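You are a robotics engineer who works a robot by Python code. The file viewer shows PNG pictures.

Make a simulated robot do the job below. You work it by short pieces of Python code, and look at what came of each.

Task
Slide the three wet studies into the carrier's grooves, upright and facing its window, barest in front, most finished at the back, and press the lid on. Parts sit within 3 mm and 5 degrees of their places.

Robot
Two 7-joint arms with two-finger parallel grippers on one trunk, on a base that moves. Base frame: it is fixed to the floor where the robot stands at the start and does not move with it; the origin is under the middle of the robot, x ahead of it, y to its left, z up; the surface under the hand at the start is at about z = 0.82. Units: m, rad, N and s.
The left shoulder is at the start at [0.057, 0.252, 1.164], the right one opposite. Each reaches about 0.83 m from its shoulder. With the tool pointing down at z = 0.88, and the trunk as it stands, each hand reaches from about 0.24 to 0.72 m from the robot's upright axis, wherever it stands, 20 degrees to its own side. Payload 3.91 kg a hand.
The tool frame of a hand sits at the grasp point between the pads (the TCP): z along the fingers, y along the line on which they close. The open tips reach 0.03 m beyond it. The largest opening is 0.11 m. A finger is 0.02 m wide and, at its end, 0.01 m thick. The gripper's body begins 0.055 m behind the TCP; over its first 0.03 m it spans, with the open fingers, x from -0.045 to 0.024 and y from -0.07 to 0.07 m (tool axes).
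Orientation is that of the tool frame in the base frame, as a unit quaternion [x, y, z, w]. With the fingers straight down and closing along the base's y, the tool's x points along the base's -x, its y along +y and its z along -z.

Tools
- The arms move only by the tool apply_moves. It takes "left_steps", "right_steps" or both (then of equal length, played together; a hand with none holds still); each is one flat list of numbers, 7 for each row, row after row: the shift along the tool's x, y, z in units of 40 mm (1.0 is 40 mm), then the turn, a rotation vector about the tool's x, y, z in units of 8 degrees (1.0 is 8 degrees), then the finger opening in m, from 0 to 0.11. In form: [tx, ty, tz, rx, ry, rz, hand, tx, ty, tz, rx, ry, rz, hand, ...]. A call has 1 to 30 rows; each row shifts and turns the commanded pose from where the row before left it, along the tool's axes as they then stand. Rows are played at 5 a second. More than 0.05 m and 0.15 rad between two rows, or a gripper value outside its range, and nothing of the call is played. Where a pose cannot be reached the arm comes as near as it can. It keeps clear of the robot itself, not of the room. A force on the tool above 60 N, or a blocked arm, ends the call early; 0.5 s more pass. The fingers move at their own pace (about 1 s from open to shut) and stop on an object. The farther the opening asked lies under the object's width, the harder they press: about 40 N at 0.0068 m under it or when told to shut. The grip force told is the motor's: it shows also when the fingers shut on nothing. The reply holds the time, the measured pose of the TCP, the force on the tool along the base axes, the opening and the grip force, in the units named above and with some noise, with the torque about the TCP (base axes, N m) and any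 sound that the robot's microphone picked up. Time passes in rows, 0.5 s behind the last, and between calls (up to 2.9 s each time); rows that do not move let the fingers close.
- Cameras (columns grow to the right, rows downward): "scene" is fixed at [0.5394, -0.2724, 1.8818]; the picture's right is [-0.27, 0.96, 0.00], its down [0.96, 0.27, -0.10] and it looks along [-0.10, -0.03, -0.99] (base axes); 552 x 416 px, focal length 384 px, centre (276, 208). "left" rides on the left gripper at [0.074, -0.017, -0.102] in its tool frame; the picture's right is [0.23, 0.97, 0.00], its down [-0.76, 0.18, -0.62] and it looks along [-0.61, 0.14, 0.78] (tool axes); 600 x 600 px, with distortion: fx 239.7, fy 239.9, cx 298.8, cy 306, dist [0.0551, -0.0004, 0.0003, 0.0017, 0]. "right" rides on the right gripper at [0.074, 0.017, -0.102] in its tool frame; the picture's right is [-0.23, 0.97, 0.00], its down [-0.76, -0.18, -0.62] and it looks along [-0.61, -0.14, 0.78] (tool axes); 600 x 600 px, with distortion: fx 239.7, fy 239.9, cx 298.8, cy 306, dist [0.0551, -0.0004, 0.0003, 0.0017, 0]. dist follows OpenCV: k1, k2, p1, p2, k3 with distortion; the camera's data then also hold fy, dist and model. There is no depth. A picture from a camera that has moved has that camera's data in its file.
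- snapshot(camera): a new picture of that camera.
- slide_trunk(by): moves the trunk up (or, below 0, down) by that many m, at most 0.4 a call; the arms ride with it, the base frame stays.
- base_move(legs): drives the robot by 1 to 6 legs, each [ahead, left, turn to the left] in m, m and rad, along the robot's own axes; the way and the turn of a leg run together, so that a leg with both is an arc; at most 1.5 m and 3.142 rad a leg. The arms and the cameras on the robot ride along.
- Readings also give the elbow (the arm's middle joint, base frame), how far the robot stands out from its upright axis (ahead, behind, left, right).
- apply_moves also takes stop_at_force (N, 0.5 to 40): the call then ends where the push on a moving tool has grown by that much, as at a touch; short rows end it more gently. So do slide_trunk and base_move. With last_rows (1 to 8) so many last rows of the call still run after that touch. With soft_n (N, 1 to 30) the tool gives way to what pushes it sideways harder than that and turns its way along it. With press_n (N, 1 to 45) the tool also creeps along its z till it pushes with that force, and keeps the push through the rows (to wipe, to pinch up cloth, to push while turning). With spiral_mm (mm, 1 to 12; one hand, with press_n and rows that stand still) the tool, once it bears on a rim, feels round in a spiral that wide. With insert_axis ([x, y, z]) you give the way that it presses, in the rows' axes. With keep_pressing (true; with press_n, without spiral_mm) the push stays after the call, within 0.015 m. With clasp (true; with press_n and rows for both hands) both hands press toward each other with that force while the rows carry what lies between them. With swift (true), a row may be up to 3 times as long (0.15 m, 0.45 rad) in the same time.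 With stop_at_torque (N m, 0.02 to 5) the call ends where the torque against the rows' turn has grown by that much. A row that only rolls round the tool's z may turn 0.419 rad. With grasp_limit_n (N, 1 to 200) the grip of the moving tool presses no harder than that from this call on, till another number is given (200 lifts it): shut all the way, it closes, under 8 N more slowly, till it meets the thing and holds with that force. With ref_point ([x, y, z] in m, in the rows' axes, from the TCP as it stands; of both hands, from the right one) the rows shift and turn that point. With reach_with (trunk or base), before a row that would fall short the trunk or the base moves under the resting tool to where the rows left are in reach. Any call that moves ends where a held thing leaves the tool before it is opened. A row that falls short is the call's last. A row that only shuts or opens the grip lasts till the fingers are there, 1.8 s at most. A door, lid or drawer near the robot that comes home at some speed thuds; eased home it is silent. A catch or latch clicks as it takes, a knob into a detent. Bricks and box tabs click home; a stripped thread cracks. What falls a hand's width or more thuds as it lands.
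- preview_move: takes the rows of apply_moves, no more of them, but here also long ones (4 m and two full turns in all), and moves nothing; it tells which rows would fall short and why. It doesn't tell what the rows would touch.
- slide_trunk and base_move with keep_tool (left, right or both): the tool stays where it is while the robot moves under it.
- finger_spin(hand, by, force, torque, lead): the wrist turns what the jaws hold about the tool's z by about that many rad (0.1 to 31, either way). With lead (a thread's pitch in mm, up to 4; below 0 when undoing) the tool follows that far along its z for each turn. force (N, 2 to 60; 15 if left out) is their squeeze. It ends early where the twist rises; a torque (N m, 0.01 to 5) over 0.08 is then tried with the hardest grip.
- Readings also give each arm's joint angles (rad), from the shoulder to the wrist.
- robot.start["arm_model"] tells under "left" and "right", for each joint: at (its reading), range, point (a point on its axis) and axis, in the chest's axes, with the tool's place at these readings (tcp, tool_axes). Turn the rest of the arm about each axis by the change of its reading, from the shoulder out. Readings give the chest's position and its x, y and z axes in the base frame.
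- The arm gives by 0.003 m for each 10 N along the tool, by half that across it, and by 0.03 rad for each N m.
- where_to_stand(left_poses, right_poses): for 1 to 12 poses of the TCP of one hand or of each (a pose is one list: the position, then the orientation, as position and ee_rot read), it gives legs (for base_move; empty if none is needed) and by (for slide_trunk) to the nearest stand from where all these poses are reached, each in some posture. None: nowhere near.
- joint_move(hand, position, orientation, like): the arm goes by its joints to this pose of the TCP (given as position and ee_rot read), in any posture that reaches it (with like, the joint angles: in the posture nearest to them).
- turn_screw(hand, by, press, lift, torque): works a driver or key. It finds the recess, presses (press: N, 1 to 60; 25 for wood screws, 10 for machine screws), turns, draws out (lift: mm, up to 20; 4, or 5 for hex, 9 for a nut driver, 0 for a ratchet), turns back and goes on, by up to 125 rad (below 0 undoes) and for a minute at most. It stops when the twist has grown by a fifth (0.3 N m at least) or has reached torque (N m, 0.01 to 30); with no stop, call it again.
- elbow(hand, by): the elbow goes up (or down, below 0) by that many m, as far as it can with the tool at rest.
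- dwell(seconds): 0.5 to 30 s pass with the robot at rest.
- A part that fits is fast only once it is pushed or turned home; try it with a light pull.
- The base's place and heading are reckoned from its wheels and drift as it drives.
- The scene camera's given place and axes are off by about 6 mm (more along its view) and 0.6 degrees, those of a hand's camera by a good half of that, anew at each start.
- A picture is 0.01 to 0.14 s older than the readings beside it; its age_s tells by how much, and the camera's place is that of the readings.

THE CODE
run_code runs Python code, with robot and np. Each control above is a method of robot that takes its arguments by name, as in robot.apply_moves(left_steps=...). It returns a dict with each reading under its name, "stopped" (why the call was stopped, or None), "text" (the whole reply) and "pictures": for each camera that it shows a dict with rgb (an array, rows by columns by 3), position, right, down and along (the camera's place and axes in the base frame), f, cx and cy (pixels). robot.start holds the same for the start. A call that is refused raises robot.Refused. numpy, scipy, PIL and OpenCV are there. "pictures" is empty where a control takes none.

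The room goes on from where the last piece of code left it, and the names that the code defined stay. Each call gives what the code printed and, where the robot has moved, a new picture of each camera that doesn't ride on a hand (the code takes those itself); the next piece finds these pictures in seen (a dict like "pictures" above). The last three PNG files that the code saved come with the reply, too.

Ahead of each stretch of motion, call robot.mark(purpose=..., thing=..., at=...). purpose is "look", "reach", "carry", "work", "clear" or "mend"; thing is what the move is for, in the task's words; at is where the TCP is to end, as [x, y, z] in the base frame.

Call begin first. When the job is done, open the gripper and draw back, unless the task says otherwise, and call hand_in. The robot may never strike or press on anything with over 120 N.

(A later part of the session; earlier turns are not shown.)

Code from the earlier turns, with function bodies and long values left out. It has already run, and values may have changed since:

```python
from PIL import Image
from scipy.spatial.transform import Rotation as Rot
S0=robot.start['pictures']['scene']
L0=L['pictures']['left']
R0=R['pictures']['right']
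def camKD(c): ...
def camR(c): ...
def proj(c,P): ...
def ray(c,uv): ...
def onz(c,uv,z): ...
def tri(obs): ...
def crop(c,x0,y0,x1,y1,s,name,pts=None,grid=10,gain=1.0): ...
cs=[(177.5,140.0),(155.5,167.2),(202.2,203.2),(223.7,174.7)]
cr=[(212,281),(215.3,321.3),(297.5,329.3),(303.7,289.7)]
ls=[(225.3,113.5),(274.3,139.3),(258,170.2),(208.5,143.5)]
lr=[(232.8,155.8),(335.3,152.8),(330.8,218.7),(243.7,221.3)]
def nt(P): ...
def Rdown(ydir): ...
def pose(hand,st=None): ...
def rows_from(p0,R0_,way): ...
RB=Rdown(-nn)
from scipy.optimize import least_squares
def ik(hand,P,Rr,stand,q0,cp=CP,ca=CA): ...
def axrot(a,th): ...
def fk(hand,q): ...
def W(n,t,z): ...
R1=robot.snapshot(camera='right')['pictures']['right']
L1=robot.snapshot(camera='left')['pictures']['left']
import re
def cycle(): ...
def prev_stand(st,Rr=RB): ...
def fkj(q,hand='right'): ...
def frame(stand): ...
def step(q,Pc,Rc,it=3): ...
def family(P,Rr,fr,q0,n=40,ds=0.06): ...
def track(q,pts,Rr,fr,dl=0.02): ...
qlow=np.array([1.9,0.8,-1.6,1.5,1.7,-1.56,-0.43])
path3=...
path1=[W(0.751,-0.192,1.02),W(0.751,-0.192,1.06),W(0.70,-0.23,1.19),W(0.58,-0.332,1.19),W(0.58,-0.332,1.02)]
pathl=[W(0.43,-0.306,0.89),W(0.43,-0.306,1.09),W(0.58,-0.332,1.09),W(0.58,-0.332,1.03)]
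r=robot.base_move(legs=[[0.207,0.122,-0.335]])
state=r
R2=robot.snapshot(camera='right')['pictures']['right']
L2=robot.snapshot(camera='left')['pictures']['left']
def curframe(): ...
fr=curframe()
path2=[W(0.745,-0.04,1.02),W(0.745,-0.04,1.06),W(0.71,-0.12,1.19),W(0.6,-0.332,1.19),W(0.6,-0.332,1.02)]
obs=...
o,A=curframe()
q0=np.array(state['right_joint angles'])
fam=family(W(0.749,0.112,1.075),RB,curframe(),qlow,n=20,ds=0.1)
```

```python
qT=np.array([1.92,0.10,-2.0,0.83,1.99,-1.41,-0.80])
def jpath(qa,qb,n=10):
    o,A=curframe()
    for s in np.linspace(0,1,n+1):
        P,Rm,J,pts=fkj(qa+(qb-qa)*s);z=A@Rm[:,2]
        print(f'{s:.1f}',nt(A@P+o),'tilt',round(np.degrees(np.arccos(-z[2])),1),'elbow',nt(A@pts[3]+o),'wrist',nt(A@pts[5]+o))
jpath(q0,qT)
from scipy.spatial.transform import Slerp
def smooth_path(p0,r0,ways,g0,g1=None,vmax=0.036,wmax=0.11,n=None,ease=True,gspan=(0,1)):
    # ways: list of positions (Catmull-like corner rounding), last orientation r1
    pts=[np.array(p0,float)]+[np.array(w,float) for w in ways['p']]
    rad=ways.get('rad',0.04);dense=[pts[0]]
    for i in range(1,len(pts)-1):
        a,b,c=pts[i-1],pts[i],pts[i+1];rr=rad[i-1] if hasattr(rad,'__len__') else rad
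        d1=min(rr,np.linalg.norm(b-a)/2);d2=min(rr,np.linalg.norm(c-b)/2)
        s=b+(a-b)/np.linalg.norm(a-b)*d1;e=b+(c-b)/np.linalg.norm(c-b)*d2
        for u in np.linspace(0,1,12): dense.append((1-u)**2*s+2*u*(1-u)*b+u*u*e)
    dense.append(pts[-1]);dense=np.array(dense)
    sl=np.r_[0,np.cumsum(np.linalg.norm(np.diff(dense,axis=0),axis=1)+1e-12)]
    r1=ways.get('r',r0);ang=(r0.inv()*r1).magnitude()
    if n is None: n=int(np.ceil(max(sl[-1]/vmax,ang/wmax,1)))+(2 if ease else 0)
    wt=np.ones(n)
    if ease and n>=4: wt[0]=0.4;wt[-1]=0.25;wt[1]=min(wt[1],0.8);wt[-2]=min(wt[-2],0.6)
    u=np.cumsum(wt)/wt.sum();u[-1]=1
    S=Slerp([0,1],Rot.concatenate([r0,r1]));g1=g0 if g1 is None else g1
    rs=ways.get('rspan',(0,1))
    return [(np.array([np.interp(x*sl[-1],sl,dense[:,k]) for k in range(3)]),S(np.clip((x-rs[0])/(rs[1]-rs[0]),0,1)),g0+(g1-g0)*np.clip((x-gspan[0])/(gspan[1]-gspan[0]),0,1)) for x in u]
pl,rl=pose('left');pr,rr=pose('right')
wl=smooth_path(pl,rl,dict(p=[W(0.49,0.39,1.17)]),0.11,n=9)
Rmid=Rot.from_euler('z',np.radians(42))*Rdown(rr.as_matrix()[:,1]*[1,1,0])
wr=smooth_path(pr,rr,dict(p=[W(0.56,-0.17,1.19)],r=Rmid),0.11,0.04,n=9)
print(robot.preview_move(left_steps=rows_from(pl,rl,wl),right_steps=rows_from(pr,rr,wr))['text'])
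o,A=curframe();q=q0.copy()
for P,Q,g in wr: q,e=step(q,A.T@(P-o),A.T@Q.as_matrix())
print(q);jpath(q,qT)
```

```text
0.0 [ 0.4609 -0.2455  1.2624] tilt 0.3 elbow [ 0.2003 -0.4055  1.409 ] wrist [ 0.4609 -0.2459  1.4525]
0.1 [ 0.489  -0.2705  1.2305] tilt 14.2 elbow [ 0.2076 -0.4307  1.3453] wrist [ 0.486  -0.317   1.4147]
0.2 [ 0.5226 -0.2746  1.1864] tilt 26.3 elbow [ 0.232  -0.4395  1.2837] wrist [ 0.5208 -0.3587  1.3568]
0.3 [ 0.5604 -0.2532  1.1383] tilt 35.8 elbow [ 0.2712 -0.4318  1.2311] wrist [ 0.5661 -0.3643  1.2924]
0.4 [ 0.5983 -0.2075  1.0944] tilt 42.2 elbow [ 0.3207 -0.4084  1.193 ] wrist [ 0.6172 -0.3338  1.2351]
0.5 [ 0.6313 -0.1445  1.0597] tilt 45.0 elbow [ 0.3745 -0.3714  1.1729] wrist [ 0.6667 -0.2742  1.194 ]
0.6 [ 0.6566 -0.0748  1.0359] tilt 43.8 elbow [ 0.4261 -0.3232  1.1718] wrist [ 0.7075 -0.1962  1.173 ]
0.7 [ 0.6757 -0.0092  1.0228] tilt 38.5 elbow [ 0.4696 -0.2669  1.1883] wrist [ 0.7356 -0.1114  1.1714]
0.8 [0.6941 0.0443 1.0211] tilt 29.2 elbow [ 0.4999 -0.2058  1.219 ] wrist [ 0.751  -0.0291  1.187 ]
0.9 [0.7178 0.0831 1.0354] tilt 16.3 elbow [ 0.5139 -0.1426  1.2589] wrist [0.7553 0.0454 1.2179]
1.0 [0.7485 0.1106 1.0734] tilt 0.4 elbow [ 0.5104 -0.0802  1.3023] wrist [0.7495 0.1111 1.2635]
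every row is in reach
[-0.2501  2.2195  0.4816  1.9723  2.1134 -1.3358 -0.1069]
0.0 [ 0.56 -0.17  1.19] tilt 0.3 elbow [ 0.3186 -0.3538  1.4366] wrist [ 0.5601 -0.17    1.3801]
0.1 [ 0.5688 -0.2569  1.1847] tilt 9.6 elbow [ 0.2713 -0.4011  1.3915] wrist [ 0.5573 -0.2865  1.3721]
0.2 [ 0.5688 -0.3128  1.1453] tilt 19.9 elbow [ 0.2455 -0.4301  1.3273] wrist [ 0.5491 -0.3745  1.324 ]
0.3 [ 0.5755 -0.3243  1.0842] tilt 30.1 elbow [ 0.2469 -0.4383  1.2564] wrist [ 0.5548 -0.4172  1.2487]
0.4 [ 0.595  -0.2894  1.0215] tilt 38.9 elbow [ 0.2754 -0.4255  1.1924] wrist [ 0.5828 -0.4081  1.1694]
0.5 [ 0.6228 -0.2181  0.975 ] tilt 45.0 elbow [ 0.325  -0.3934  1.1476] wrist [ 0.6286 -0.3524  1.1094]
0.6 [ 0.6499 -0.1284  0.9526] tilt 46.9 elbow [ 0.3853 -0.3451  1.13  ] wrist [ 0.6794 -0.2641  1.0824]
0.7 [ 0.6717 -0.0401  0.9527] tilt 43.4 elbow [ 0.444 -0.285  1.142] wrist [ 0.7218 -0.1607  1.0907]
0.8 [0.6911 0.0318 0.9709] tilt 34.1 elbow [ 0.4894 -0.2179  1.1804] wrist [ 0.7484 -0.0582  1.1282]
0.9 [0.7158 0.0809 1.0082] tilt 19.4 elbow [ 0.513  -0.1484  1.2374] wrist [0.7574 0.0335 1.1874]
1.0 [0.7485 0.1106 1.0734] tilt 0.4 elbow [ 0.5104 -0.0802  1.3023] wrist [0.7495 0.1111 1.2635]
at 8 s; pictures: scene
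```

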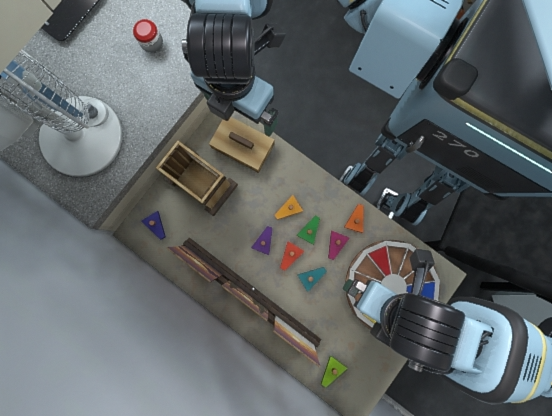

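```python
Pm=W(0.595,-0.285,1.13)
fam=family(Pm,RB,curframe(),np.array([2.1,1.4,-2.0,1.8,1.6,-1.6,-1.1]),n=12,ds=0.15)
back=[Pm,W(0.70,0.0,1.10),W(0.749,0.115,1.06),W(0.749,0.115,1.02)]+path3[1:]
for q in sorted(fam,key=lambda q:q[0]):
    qs,m,j=track(q,back,RB,curframe());print(np.round(q,2),round(m,2),j)
qM=min(fam,key=lambda q:abs(q[0]-2.1));jpath(q0,qM)
```

```text
[ 1.11  1.21 -0.57  1.76  1.43 -2.   -1.04] -0.2 6
[ 1.18  1.24 -0.68  1.76  1.46 -1.96 -1.04] -0.15 6
[ 1.26  1.27 -0.79  1.76  1.49 -1.92 -1.03] -0.11 6
[ 1.35  1.29 -0.9   1.76  1.52 -1.88 -1.03] -0.06 6
[ 1.44  1.31 -1.01  1.76  1.55 -1.85 -1.03] -0.02 6
[ 1.53  1.32 -1.13  1.76  1.57 -1.82 -1.03] 0.02 6
[ 1.62  1.33 -1.24  1.76  1.59 -1.8  -1.03] 0.06 6
[ 1.72  1.34 -1.35  1.76  1.61 -1.77 -1.03] 0.07 6
[ 1.81  1.34 -1.46  1.76  1.62 -1.75 -1.03] 0.09 6
[ 1.91  1.34 -1.58  1.76  1.64 -1.72 -1.03] 0.1 6
[ 2.    1.34 -1.69  1.76  1.66 -1.7  -1.03] 0.11 6
[ 2.1   1.34 -1.8   1.76  1.68 -1.68 -1.04] 0.13 6
[ 2.19  1.33 -1.91  1.76  1.69 -1.65 -1.04] 0.14 6
[ 2.28  1.32 -2.02  1.76  1.71 -1.63 -1.04] 0.16 6
[ 2.38  1.31 -2.14  1.76  1.74 -1.6  -1.05] 0.17 6
[ 2.47  1.29 -2.25  1.76  1.76 -1.57 -1.05] 0.18 3
[ 2.55  1.27 -2.36  1.76  1.79 -1.53 -1.06] 0.08 3
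[ 2.63  1.24 -2.47  1.76  1.82 -1.49 -1.07] -0.02 3
0.0 [ 0.4609 -0.2455  1.2624] tilt 0.3 elbow [ 0.2003 -0.4055  1.409 ] wrist [ 0.4609 -0.2459  1.4525]
0.1 [ 0.4646 -0.2739  1.249 ] tilt 4.0 elbow [ 0.1876 -0.4194  1.3808] wrist [ 0.4601 -0.2863  1.4386]
0.2 [ 0.4702 -0.2947  1.2304] tilt 7.5 elbow [ 0.1829 -0.43    1.3514] wrist [ 0.4627 -0.3183  1.4189]
0.3 [ 0.4789 -0.3075  1.2089] tilt 10.4 elbow [ 0.1859 -0.4373  1.3233] wrist [ 0.4701 -0.3408  1.3958]
0.4 [ 0.4908 -0.3124  1.1866] tilt 12.6 elbow [ 0.196  -0.4414  1.2983] wrist [ 0.4825 -0.3531  1.3721]
0.5 [ 0.5058 -0.3109  1.1659] tilt 13.8 elbow [ 0.212  -0.4425  1.2782] wrist [ 0.4993 -0.3557  1.3504]
0.6 [ 0.5229 -0.3047  1.1484] tilt 13.8 elbow [ 0.2322 -0.4407  1.2645] wrist [ 0.5191 -0.3498  1.333 ]
0.7 [ 0.5412 -0.2963  1.1353] tilt 12.4 elbow [ 0.2548 -0.4366  1.2581] wrist [ 0.5402 -0.3372  1.3209]
0.8 [ 0.5598 -0.2885  1.1275] tilt 9.7 elbow [ 0.2778 -0.4306  1.2594] wrist [ 0.5608 -0.3204  1.3149]
0.9 [ 0.578  -0.2839  1.1255] tilt 5.5 elbow [ 0.2992 -0.423   1.2683] wrist [ 0.5794 -0.3021  1.3147]
1.0 [ 0.595 -0.285  1.13 ] tilt 0.3 elbow [ 0.3171 -0.4144  1.2842] wrist [ 0.5951 -0.2849  1.3201]
at 8 s; pictures: none, as the robot has not moved
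```

```python
def snap(cam='right'):
    c=robot.snapshot(camera=cam)['pictures'][cam];c=dict(c)
    if cam!='scene': c['tp']=np.array(state[cam+'_position']);c['tq']=np.array(state[cam+'_ee_rot'])
    return c
def brief(r,hand='right'):
    P,Q=pose(hand,r)
    print('t',r['clock'],'pos nt',nt(P),'rot err B(deg,tool)',np.round(np.degrees((RB.inv()*Q).as_rotvec()),2),'F nt',np.round(nt(r[hand+'_force']),1),'T nt',np.round(nt(r[hand+'_wrist_torque']),2),'w',r[hand+'_gripper_width'],r[hand+'_gripper_force'],'q',r[hand+'_joint angles'],'chest',r.get('chest position'),'stopped',r['stopped'])
    extra=[l for l in r['text'].split('\n') if not re.match(r'(clock|left_|right_|trunk travel|robot x|stands out|chest )',l)]
    if extra: print(extra)
robot.mark(purpose='reach',thing='barest study',at=list(W(0.75,0.115,1.02)))
r=robot.joint_move(hand='right',position=list(map(float,Pm)),orientation=list(map(float,RB.as_quat())),like=[2.28,1.32,-2.02,1.76,1.71,-1.63,-1.04]);state=r;brief(r)
R3=snap()
Image.fromarray(R3['rgb']).resize((1200,1200),Image.LANCZOS).save('a.png')
```

```text
t 12.1 pos nt [ 0.596  -0.2847  1.1304] rot err B(deg,tool) [-0.12 -0.22  0.11] F nt [ 0.6 -0.5  0.7] T nt [-0.01  0.01 -0.02] w 0.11 0.0 q [2.155, 1.325, -1.885, 1.756, 1.693, -1.653, -1.037] chest [0.1723, 0.0787, 1.2571] stopped None
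['stops so far: 1']
at 12 s; pictures: scene, a.png
```

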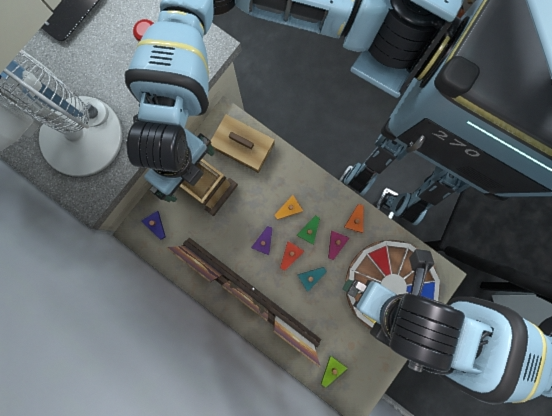

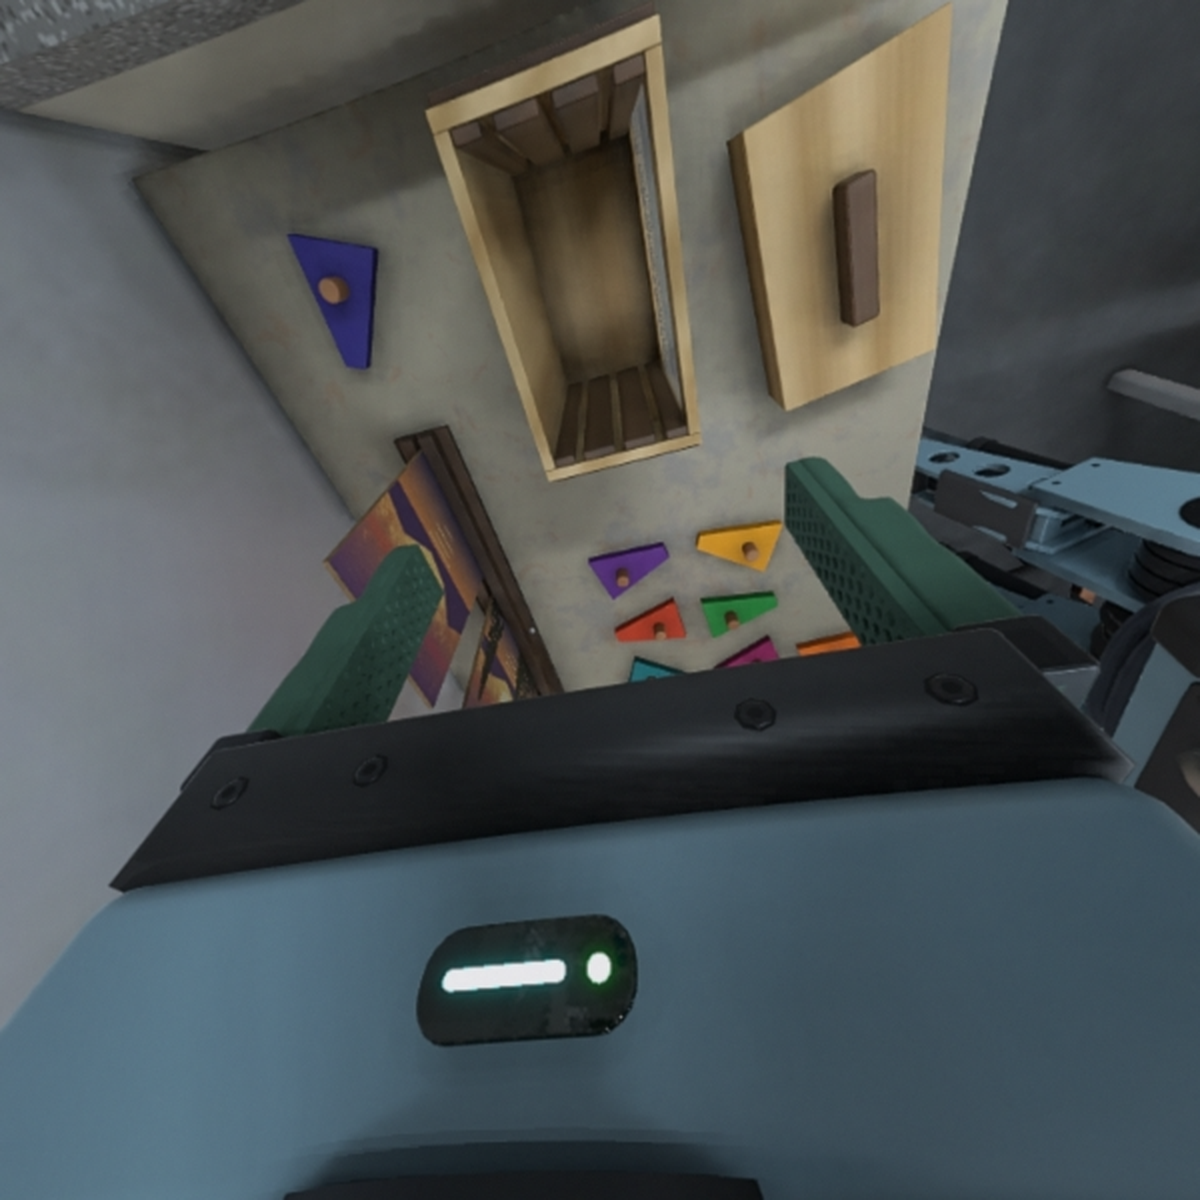

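```python
def snapavg(cam='right',n=6):
    cs_=[snap(cam) for i in range(n)];c=dict(cs_[0])
    c['rgb']=np.mean([x['rgb'].astype(np.float32) for x in cs_],0)
    c['sd']=float(np.std([x['rgb'].astype(np.float32) for x in cs_],0).mean())
    for k in ('position','right','down','along'): c[k]=np.mean([x[k] for x in cs_],0)
    c['pos_sd']=np.std([x['position'] for x in cs_],0)
    return c
R3=snapavg();print(R3['sd'],R3['pos_sd'],R3['position'])
crop(R3,205,0,345,110,10,'a.png',gain=1.5)
crop(R3,255,170,365,250,13,'b.png',gain=1.5)
crop(R3,350,0,490,215,6,'c.png',gain=1.2)
```

```text
4.101772308349609 [0. 0. 0.] [ 0.4068 -0.5451  1.2317]
at 12 s; pictures: a.png, b.png, c.png
```

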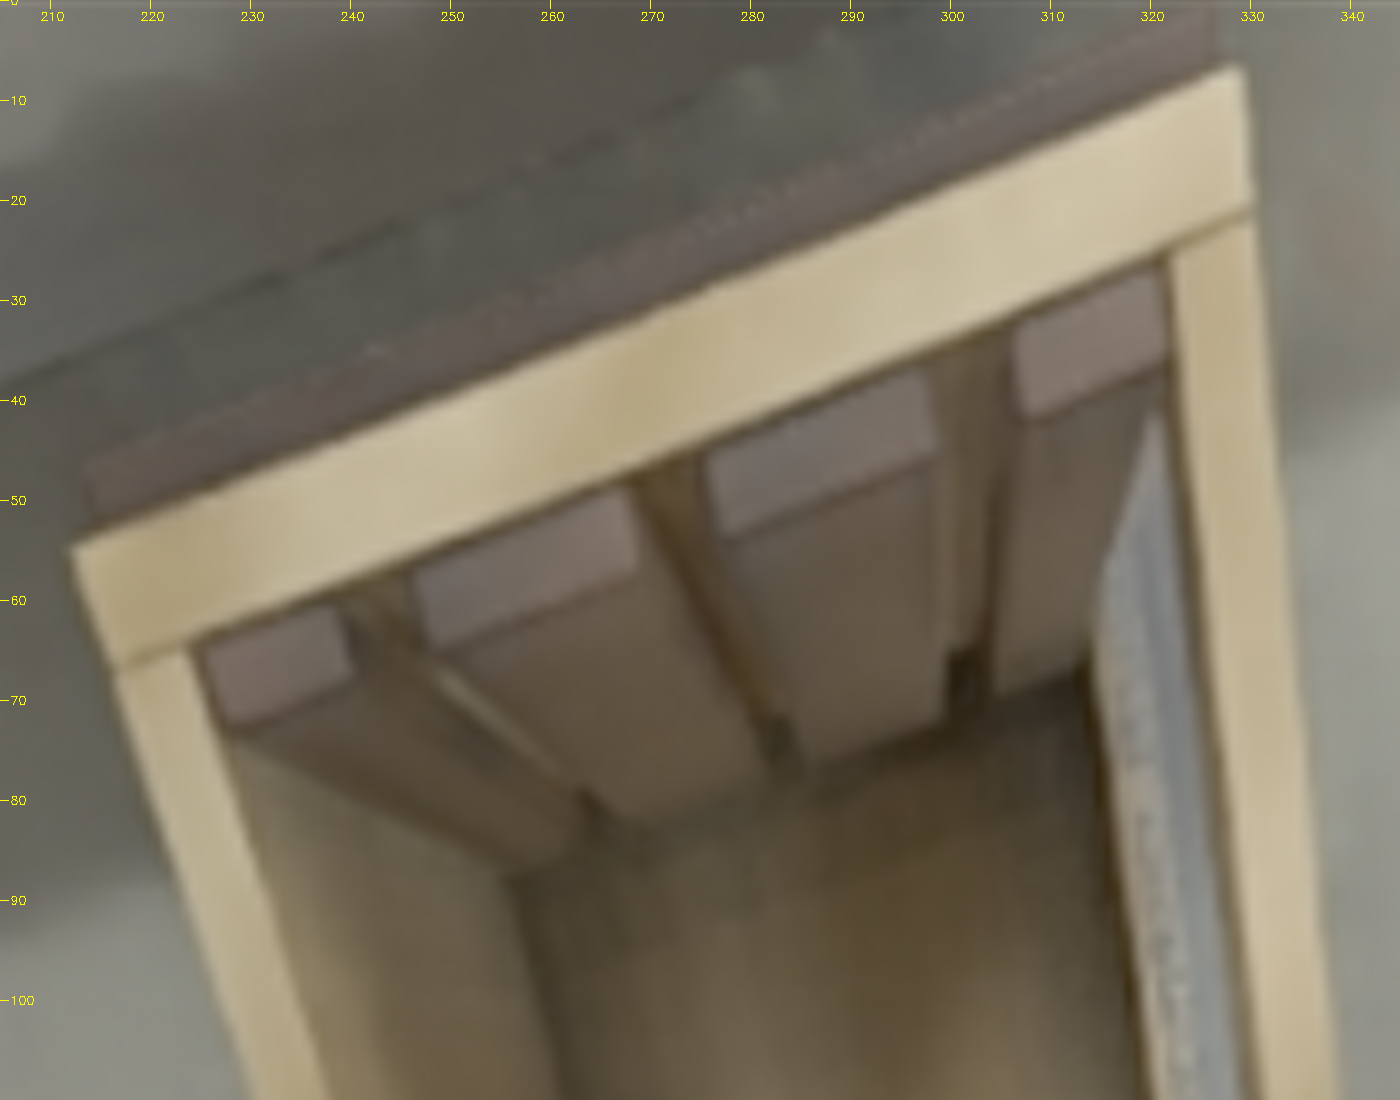

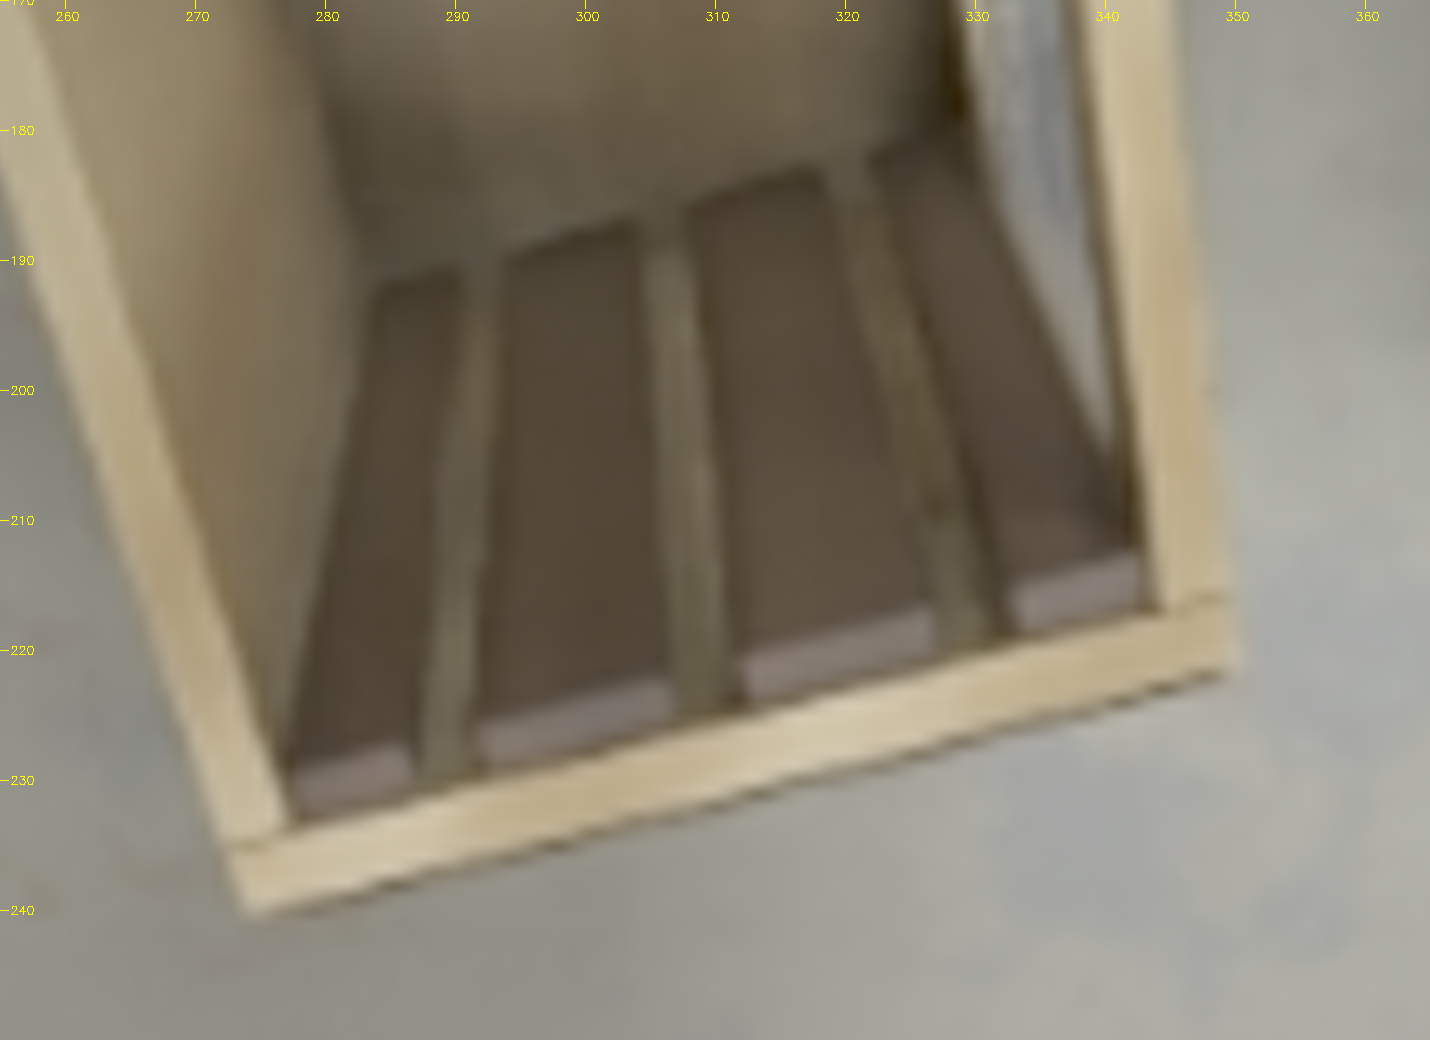

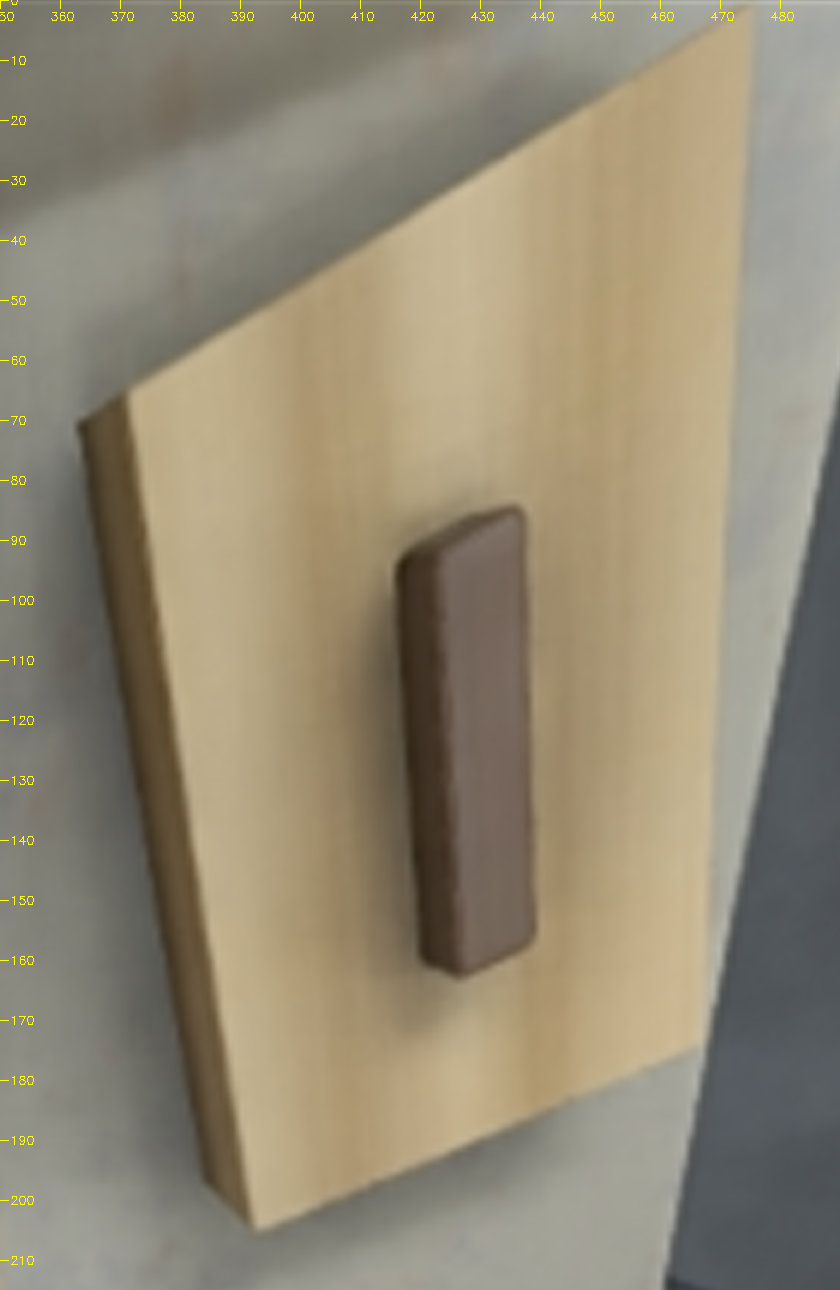

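```python
# attach tool poses to earlier pictures from nominal mount
def mount_of(c):
    Q=Rot.from_quat(c['tq']).as_matrix();return Q.T@(c['position']-c['tp']),camR(c)@Q
print(mount_of(R3))
obs['cA']+= [(R3,(329.3,6.5))];obs['cB']+=[(R3,(212.0,54.8)),(R0,cr[1])];obs['cC']+=[(R3,(274.1,240.4)),(R0,cr[2])];obs['cD']+=[(R3,(350.6,221.4)),(R0,cr[3])]
for k in ('cA','cB','cC','cD'): 
    P,e=tri([o for o in obs[k] if o[0] is R2 or o[0] is R3]);print(k,nt(P),e)
zr=0.99
for nm,uv in dict(A=(329.3,6.5),B=(212,54.8),C=(274.1,240.4),D=(350.6,221.4),Ai=(322.2,25.5),Bi=(224,64.3),Ci=(277.3,233.7),Di=(344.5,217.1)).items(): print(nm,nt(onz(R3,uv,zr)))
for uv in [(240.5,67.8),(248,65.2),(269.1,57),(277,54.1),(298.8,45.2),(307,42.2),(286.7,227.3),(291.8,225.9),(306.5,222.3),(312.1,220.8),(326.7,216.7),(332.5,215.4)]: print(nt(onz(R3,uv,zr)))
crop(R3,130,100,400,360,5,'a.png',gain=1.3)
crop(R2,200,40,540,220,5,'b.png',gain=1.3)
crop(S0,130,190,380,300,7,'c.png',gain=1.2)
```

```text
(array([ 0.0747,  0.0189, -0.1016]), array([[-0.2284,  0.9736,  0.    ],
       [-0.7626, -0.1789, -0.6216],
       [-0.6052, -0.142 ,  0.7833]]))
cA [ 0.5472 -0.4001  0.979 ] [0.0015321811282067257, 0.0015321811282067311]
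cB [ 0.6316 -0.3985  0.979 ] [0.0018416149450238535, 0.0018416149450236968]
cC [ 0.6296 -0.2577  0.9771] [0.0013242071040556682, 0.0013242071040557937]
cD [ 0.545  -0.2593  0.9782] [0.001244067289334619, 0.0012440672893346074]
A [ 0.5479 -0.3997  0.99  ]
B [ 0.6284 -0.3983  0.99  ]
C [ 0.626  -0.2639  0.99  ]
D [ 0.5458 -0.2649  0.99  ]
Ai [ 0.5533 -0.3936  0.99  ]
Bi [ 0.6224 -0.3926  0.99  ]
Ci [ 0.6206 -0.2701  0.99  ]
Di [ 0.5512 -0.2706  0.99  ]
[ 0.6118 -0.3887  0.99  ]
[ 0.6063 -0.3887  0.99  ]
[ 0.5908 -0.3889  0.99  ]
[ 0.5851 -0.389   0.99  ]
[ 0.5698 -0.3893  0.99  ]
[ 0.5642 -0.3893  0.99  ]
[ 0.6094 -0.2743  0.99  ]
[ 0.604  -0.2744  0.99  ]
[ 0.5888 -0.2745  0.99  ]
[ 0.583  -0.2747  0.99  ]
[ 0.5682 -0.2752  0.99  ]
[ 0.5625 -0.2751  0.99  ]
at 12 s; pictures: a.png, b.png, c.png
```

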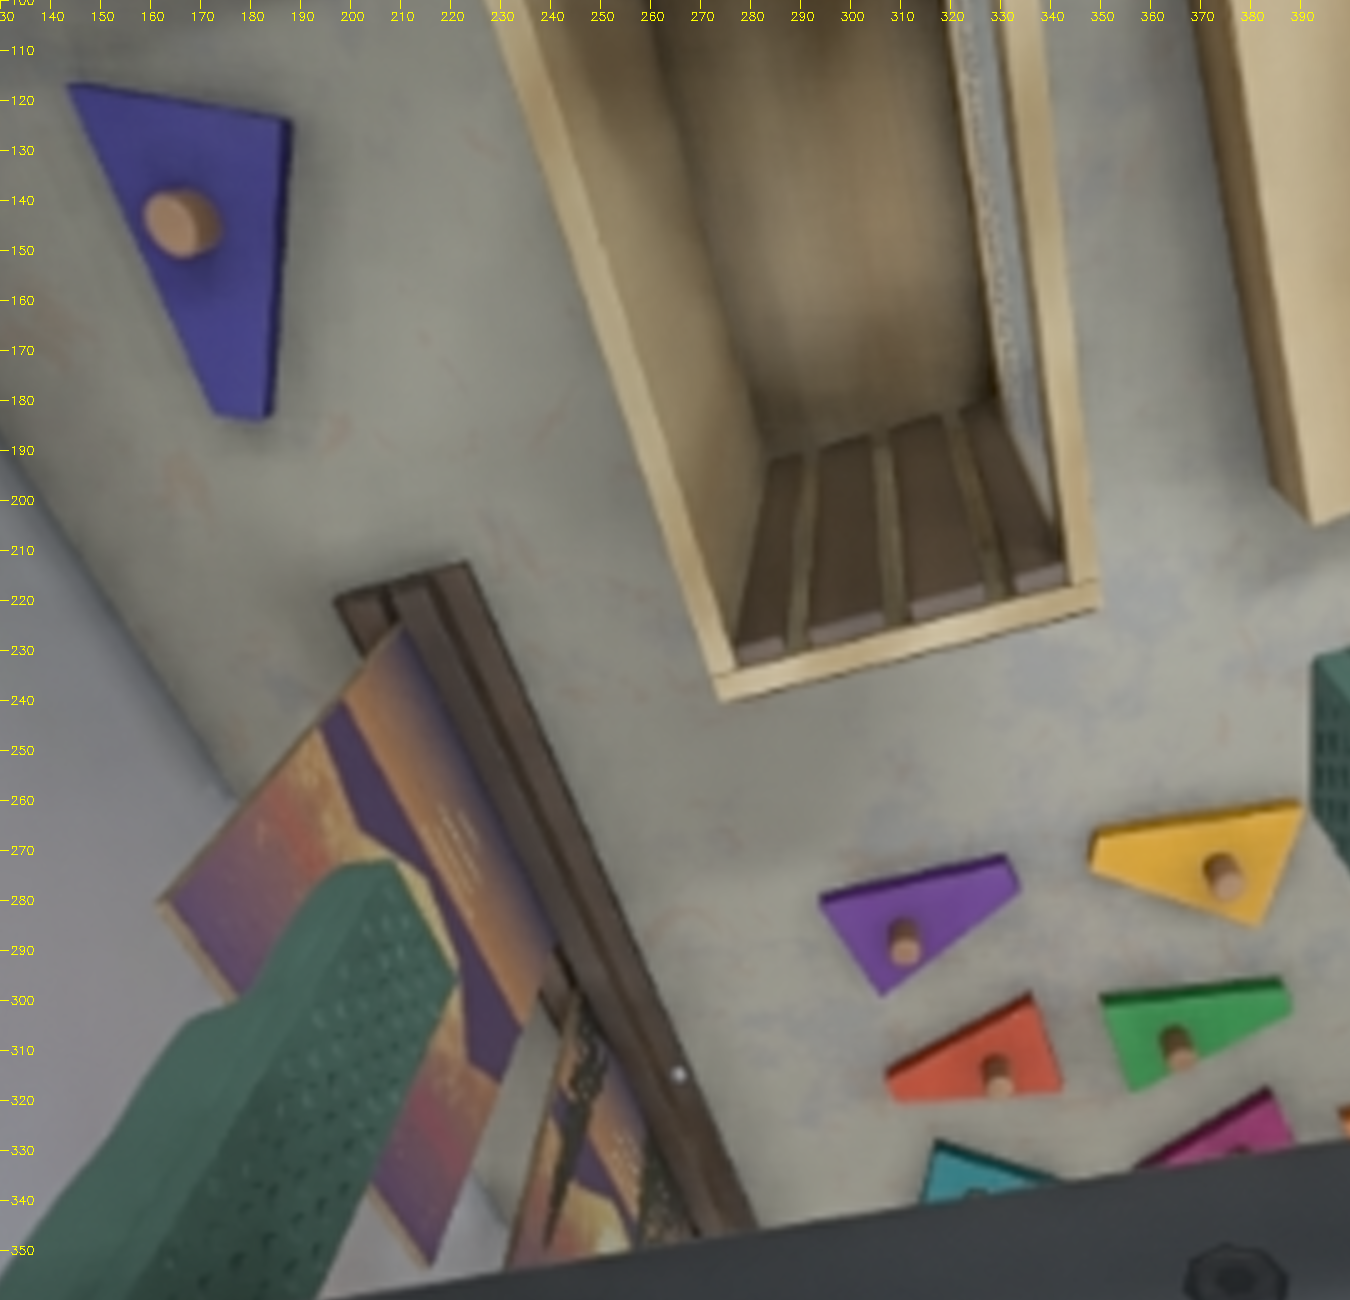

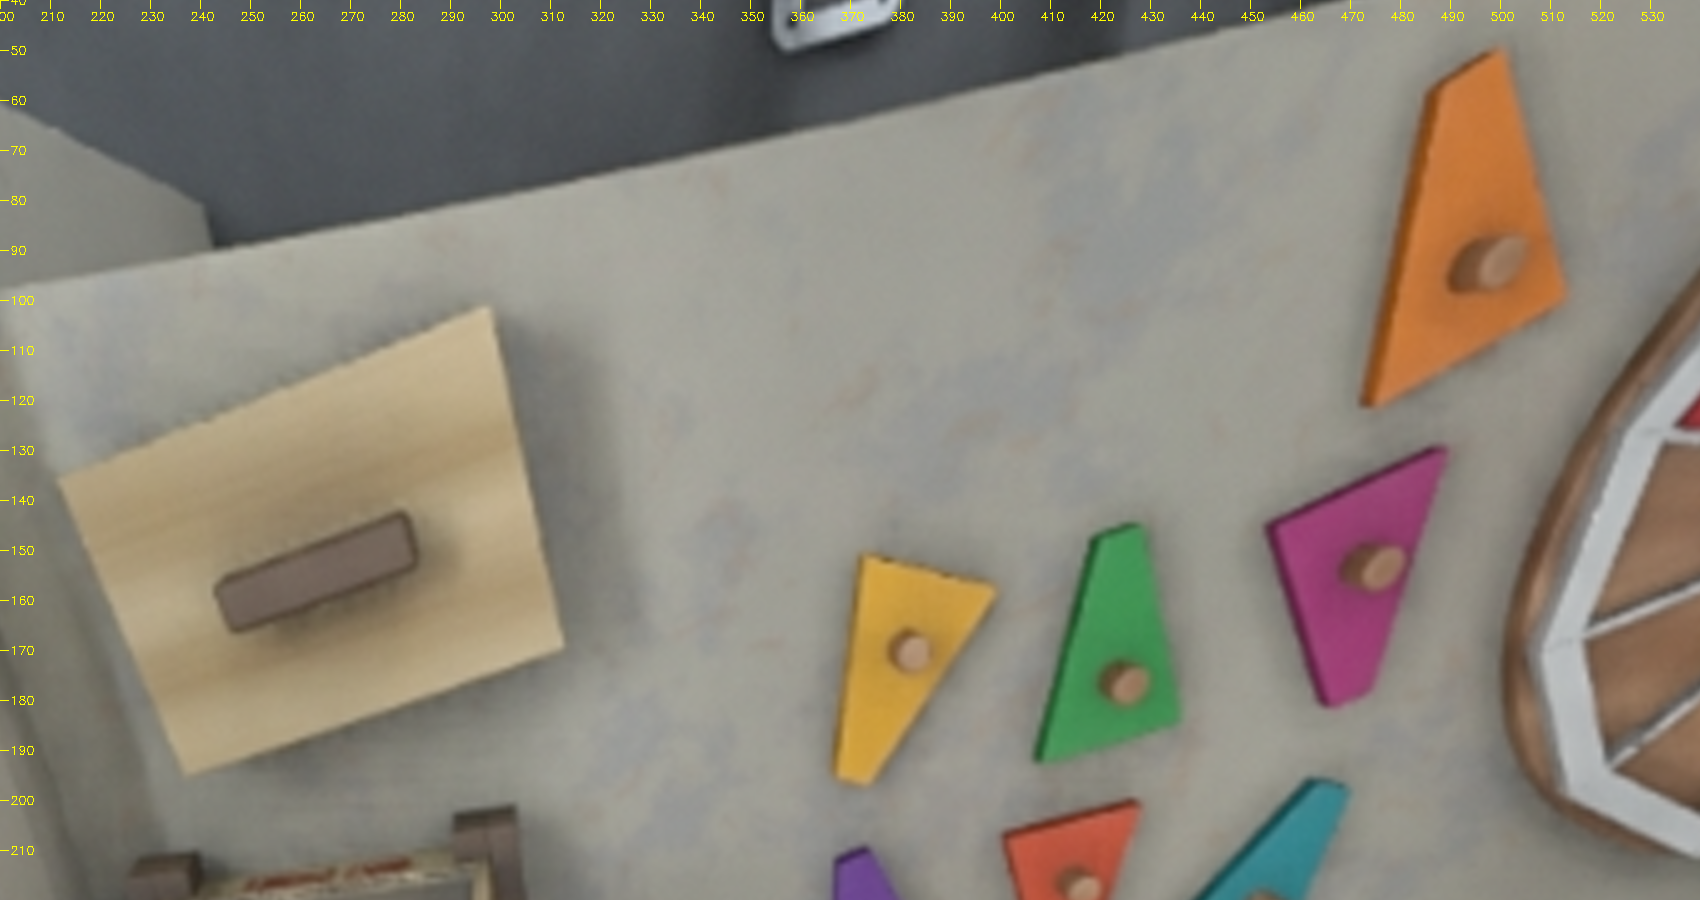

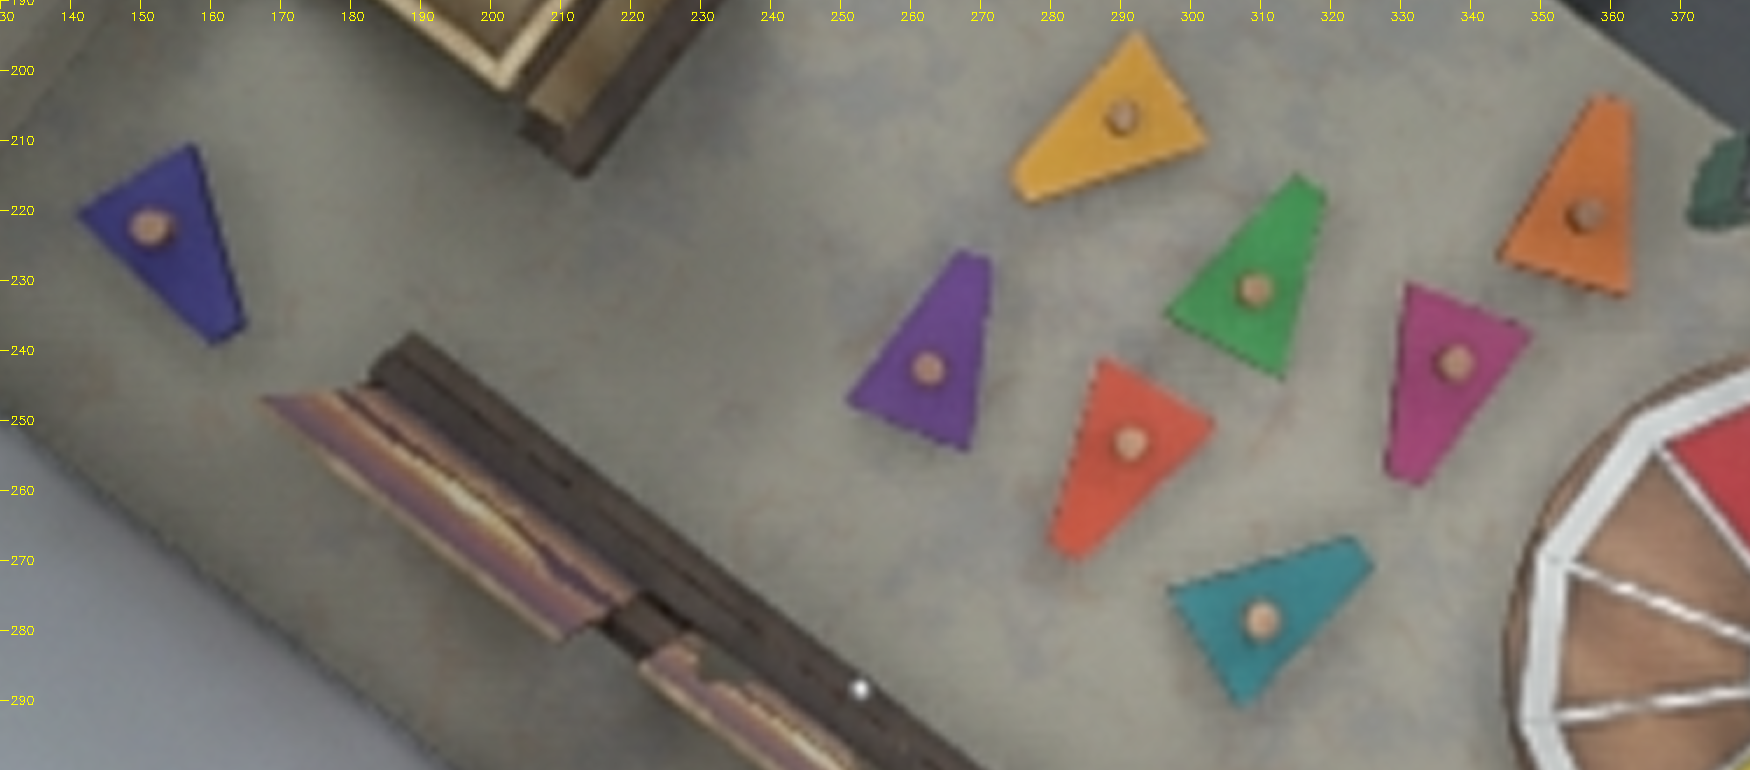

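```python
def add(k,*o): obs.setdefault(k,[]).extend(o)
add('kb',(S0,(151.3,222.6)),(R3,(164.2,144.8)),(R2,(269.8,298)))
add('kp',(S0,(262.7,242.7)),(R3,(311,290)))
add('ky',(S0,(290.4,206.7)),(R3,(375.2,276.8)),(R2,(382.6,170.2)))
add('kg',(S0,(309.3,231.3)),(R3,(366.2,311.4)),(R2,(425.8,176.8)))
add('kr',(S0,(291.4,253.3)),(R3,(329.8,316.6)))
add('km',(S0,(338,241.7)),(R2,(476.2,153.6)))
add('ko',(S0,(356.7,220.6)),(R2,(500.4,92)))
add('kt',(S0,(310.3,278.7)),(L2,(251.6,175.6)))
add('dot',(R3,(266,314.8)));add('p1a',(R3,(162.4,280.4)));add('p1b',(R3,(215.6,353.2)))
for k,s,a,b,c in zip(('l0','l1','l2','l3'),ls,lr,[(211.6,136.2),(298,101),(313.2,169.2),(237.2,195.2)],[(475.8,0.5),(467.7,173.8),(392.8,205.3),(371.3,65.3)]): add(k,(S0,s),(R0,a),(R2,b),(R3,c))
for c,k,b in ((S0,'s',0),(R0,'r',0),(R1,'r',0),(L0,'l',0),(L1,'l',0),(R2,'r',1),(L2,'l',1),(R3,'r',1)): c['kind']=k;c['after']=b
CAL=dict(s=np.zeros(6),r=np.zeros(6),l=np.zeros(6),o=np.zeros(3))
def corr(c,cal=None,j=None):
    cal=cal or CAL;d=cal[c['kind']].copy()
    if j is not None: d=d+j
    Rm=camR(c);pos=np.array(c['position'],float)+Rm.T@d[:3];Rm=Rot.from_rotvec(d[3:]).as_matrix()@Rm
    if not c['after'] and c['kind']!='s':
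        Rz=Rot.from_euler('z',cal['o'][2]).as_matrix();pos=Rz@pos+np.r_[cal['o'][:2],0];Rm=Rm@Rz.T
    o=dict(c);o.update(position=pos,right=Rm[0],down=Rm[1],along=Rm[2]);return o
def fproj(c,P):
    Q=(np.atleast_2d(P)-c['position'])@np.array([c['right'],c['down'],c['along']]).T
    x=Q[:,0]/Q[:,2];y=Q[:,1]/Q[:,2];k1,k2,p1,p2,k3=c.get('dist',np.zeros(5));r2=x*x+y*y;f=1+k1*r2+k2*r2*r2
    return np.c_[c['f']*(x*f+2*p1*x*y+p2*(r2+2*x*x))+c['cx'],c.get('fy',c['f'])*(y*f+p1*(r2+2*y*y)+2*p2*x*y)+c['cy']]
def BA(verbose=True):
    keys=list(obs);cams=[]
    for k in keys:
        for c,uv in obs[k]:
            if not any(c is x for x in cams):cams.append(c)
    idx=[[(i,uv) for i,k in enumerate(keys) for cc,uv in obs[k] if cc is c] for c in cams]
    X0=np.array([tri([(corr(c),uv) for c,uv in obs[k]])[0] for k in keys])
    nc=len(cams)
    def un(x): return dict(s=x[:6],r=x[6:12],l=x[12:18],o=x[18:21]),x[21:21+6*nc].reshape(nc,6),x[21+6*nc:].reshape(-1,3)
    def f(x):
        cal,J,X=un(x);res=[]
        for c,ix,j in zip(cams,idx,J):
            res.append(((fproj(corr(c,cal,j),X[[i for i,_ in ix]])-np.array([u for _,u in ix]))/0.4).ravel())
        res+=[cal['s']/np.r_[[0.008]*3,[0.012]*3],cal['r']/np.r_[[0.0025]*3,[0.005]*3],cal['l']/np.r_[[0.0025]*3,[0.005]*3],cal['o']/[0.006,0.006,0.012],(J/np.r_[[0.0004]*3,[0.001]*3]).ravel()]
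        kz=[X[i,2] for i,k in enumerate(keys) if k[0]=='k'];res.append((np.array(kz)-np.mean(kz))/0.0005)
        for g in 'cl':
            kz=[X[i,2] for i,k in enumerate(keys) if k[0]==g];res.append((np.array(kz)-np.mean(kz))/0.0003)
        return np.concatenate(res)
    s=least_squares(f,np.r_[CAL['s'],CAL['r'],CAL['l'],CAL['o'],np.zeros(6*nc),X0.ravel()],loss='soft_l1',x_scale=0.001,max_nfev=40)
    cal,J,X=un(s.x);CAL.update({k:v.copy() for k,v in cal.items()})
    if verbose:
        print(CAL,'cost',s.cost,len(s.fun))
        for i,k in enumerate(keys): print(k,nt(X[i]),[round(float(np.linalg.norm(fproj(corr(c,cal,J[[c is x for x in cams].index(True)]),X[i])-uv)),1) for c,uv in obs[k]])
    return dict(zip(keys,X))
X=BA()
```

```text
{'s': array([-0.0034,  0.0004, -0.0013,  0.0033, -0.0013,  0.0136]), 'r': array([-0.0004,  0.0012, -0.0006,  0.0003,  0.0032,  0.0013]), 'l': array([-0.0012, -0.0008,  0.001 , -0.0014,  0.0011, -0.0002]), 'o': array([ 0.0025, -0.0001,  0.0053])} cost 15.779411382611373 213
p1a [ 0.7568 -0.2528  1.0067] [0.8, 0.3, 0.3]
p1b [ 0.7565 -0.1255  1.0051] [0.5, 0.1, 0.4]
p2a [ 0.7476 -0.1007  1.0048] [0.2, 0.6, 0.1, 0.2]
p3a [0.7553 0.0523 1.0043] [0.2, 0.1]
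p3b [0.7495 0.1793 1.0071] [0.1, 0.2, 0.1]
dot [ 0.7299 -0.0369  0.8277] [0.1, 0.1, 0.1, 0.1, 0.1]
cA [ 0.548  -0.401   0.9802] [0.1, 0.0, 0.0]
cB [ 0.6322 -0.3997  0.9802] [0.4, 0.4, 0.0, 0.2]
cC [ 0.6299 -0.2588  0.9802] [0.3, 0.2, 0.3, 0.5]
cD [ 0.5457 -0.2604  0.9801] [0.2, 0.0, 0.3, 0.4]
kb [ 0.7596 -0.3627  0.8455] [0.0, 0.1, 0.4]
kp [ 0.6169 -0.0917  0.8455] [0.1, 0.1]
ky [ 0.4935 -0.0929  0.8454] [0.1, 0.4, 0.6]
kg [ 0.5153 -0.0116  0.8455] [0.0, 0.2, 0.1]
kr [ 0.5917 -0.0139  0.8454] [0.1, 0.1]
km [0.4904 0.0665 0.8455] [0.2, 0.1]
ko [0.4129 0.0727 0.8455] [0.3, 0.1]
kt [0.6139 0.0674 0.8455] [0.1, 0.0]
l0 [ 0.4032 -0.3883  0.8652] [0.3, 0.2, 0.4, 0.1]
l1 [ 0.3772 -0.2396  0.8652] [0.2, 0.1, 0.2, 0.3]
l2 [ 0.4702 -0.2233  0.8651] [0.9, 0.3, 0.2, 0.2]
l3 [ 0.4964 -0.3726  0.8651] [0.1, 0.2, 0.3, 0.0]
at 12 s; pictures: none, as the robot has not moved
```

```python
cmd={}
def go(hand,way,start=None,**kw):
    global state
    p,Q=start or cmd.get(hand) or pose(hand)
    r=robot.apply_moves(**{hand+'_steps':rows_from(p,Q,way)},**kw);state=r
    cmd[hand]=(np.array(way[-1][0]),way[-1][1]) if r['stopped'] is None else pose(hand)
    brief(r,hand);return r
cmd['right']=(Pm,RB)
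pl,rl=pose('left')
wr=smooth_path(Pm,RB,dict(p=[W(0.73,0.03,1.10),W(0.752,0.116,1.062)],rad=0.1),0.11,0.032,n=15)
wl=smooth_path(pl,rl,dict(p=[W(0.49,0.39,1.17)]),0.11,n=10);wl+=[wl[-1]]*5
pv=robot.preview_move(left_steps=rows_from(pl,rl,wl),right_steps=rows_from(Pm,RB,wr));print(pv['text'])
if pv['text'].startswith('every'):
    r=robot.apply_moves(left_steps=rows_from(pl,rl,wl),right_steps=rows_from(Pm,RB,wr));state=r;brief(r);print(r['left_position'])
    cmd['right']=(wr[-1][0],RB)
    R4=snapavg();R4.update(kind='r',after=1)
    Image.fromarray(R4['rgb'].astype(np.uint8)).resize((1200,1200),Image.LANCZOS).save('a.png')
```

```text
every row is in reach
t 15.8 pos nt [0.7522 0.1142 1.0623] rot err B(deg,tool) [-0.19 -0.13 -0.14] F nt [-0.6 -0.2 -0.6] T nt [ 0.   -0.03 -0.02] w 0.0323 0.1 q [1.84, 0.105, -1.841, 0.801, 1.831, -1.459, -0.794] chest [0.1751, 0.0789, 1.255] stopped None
["left joints allow a turn about the tool's z of: [4.189, -1.745]", "right joints allow a turn about the tool's z of: [3.84, -2.094]", 'stops so far: 1']
[0.5953, 0.1854, 1.1699]
at 16 s; pictures: scene, a.png
```

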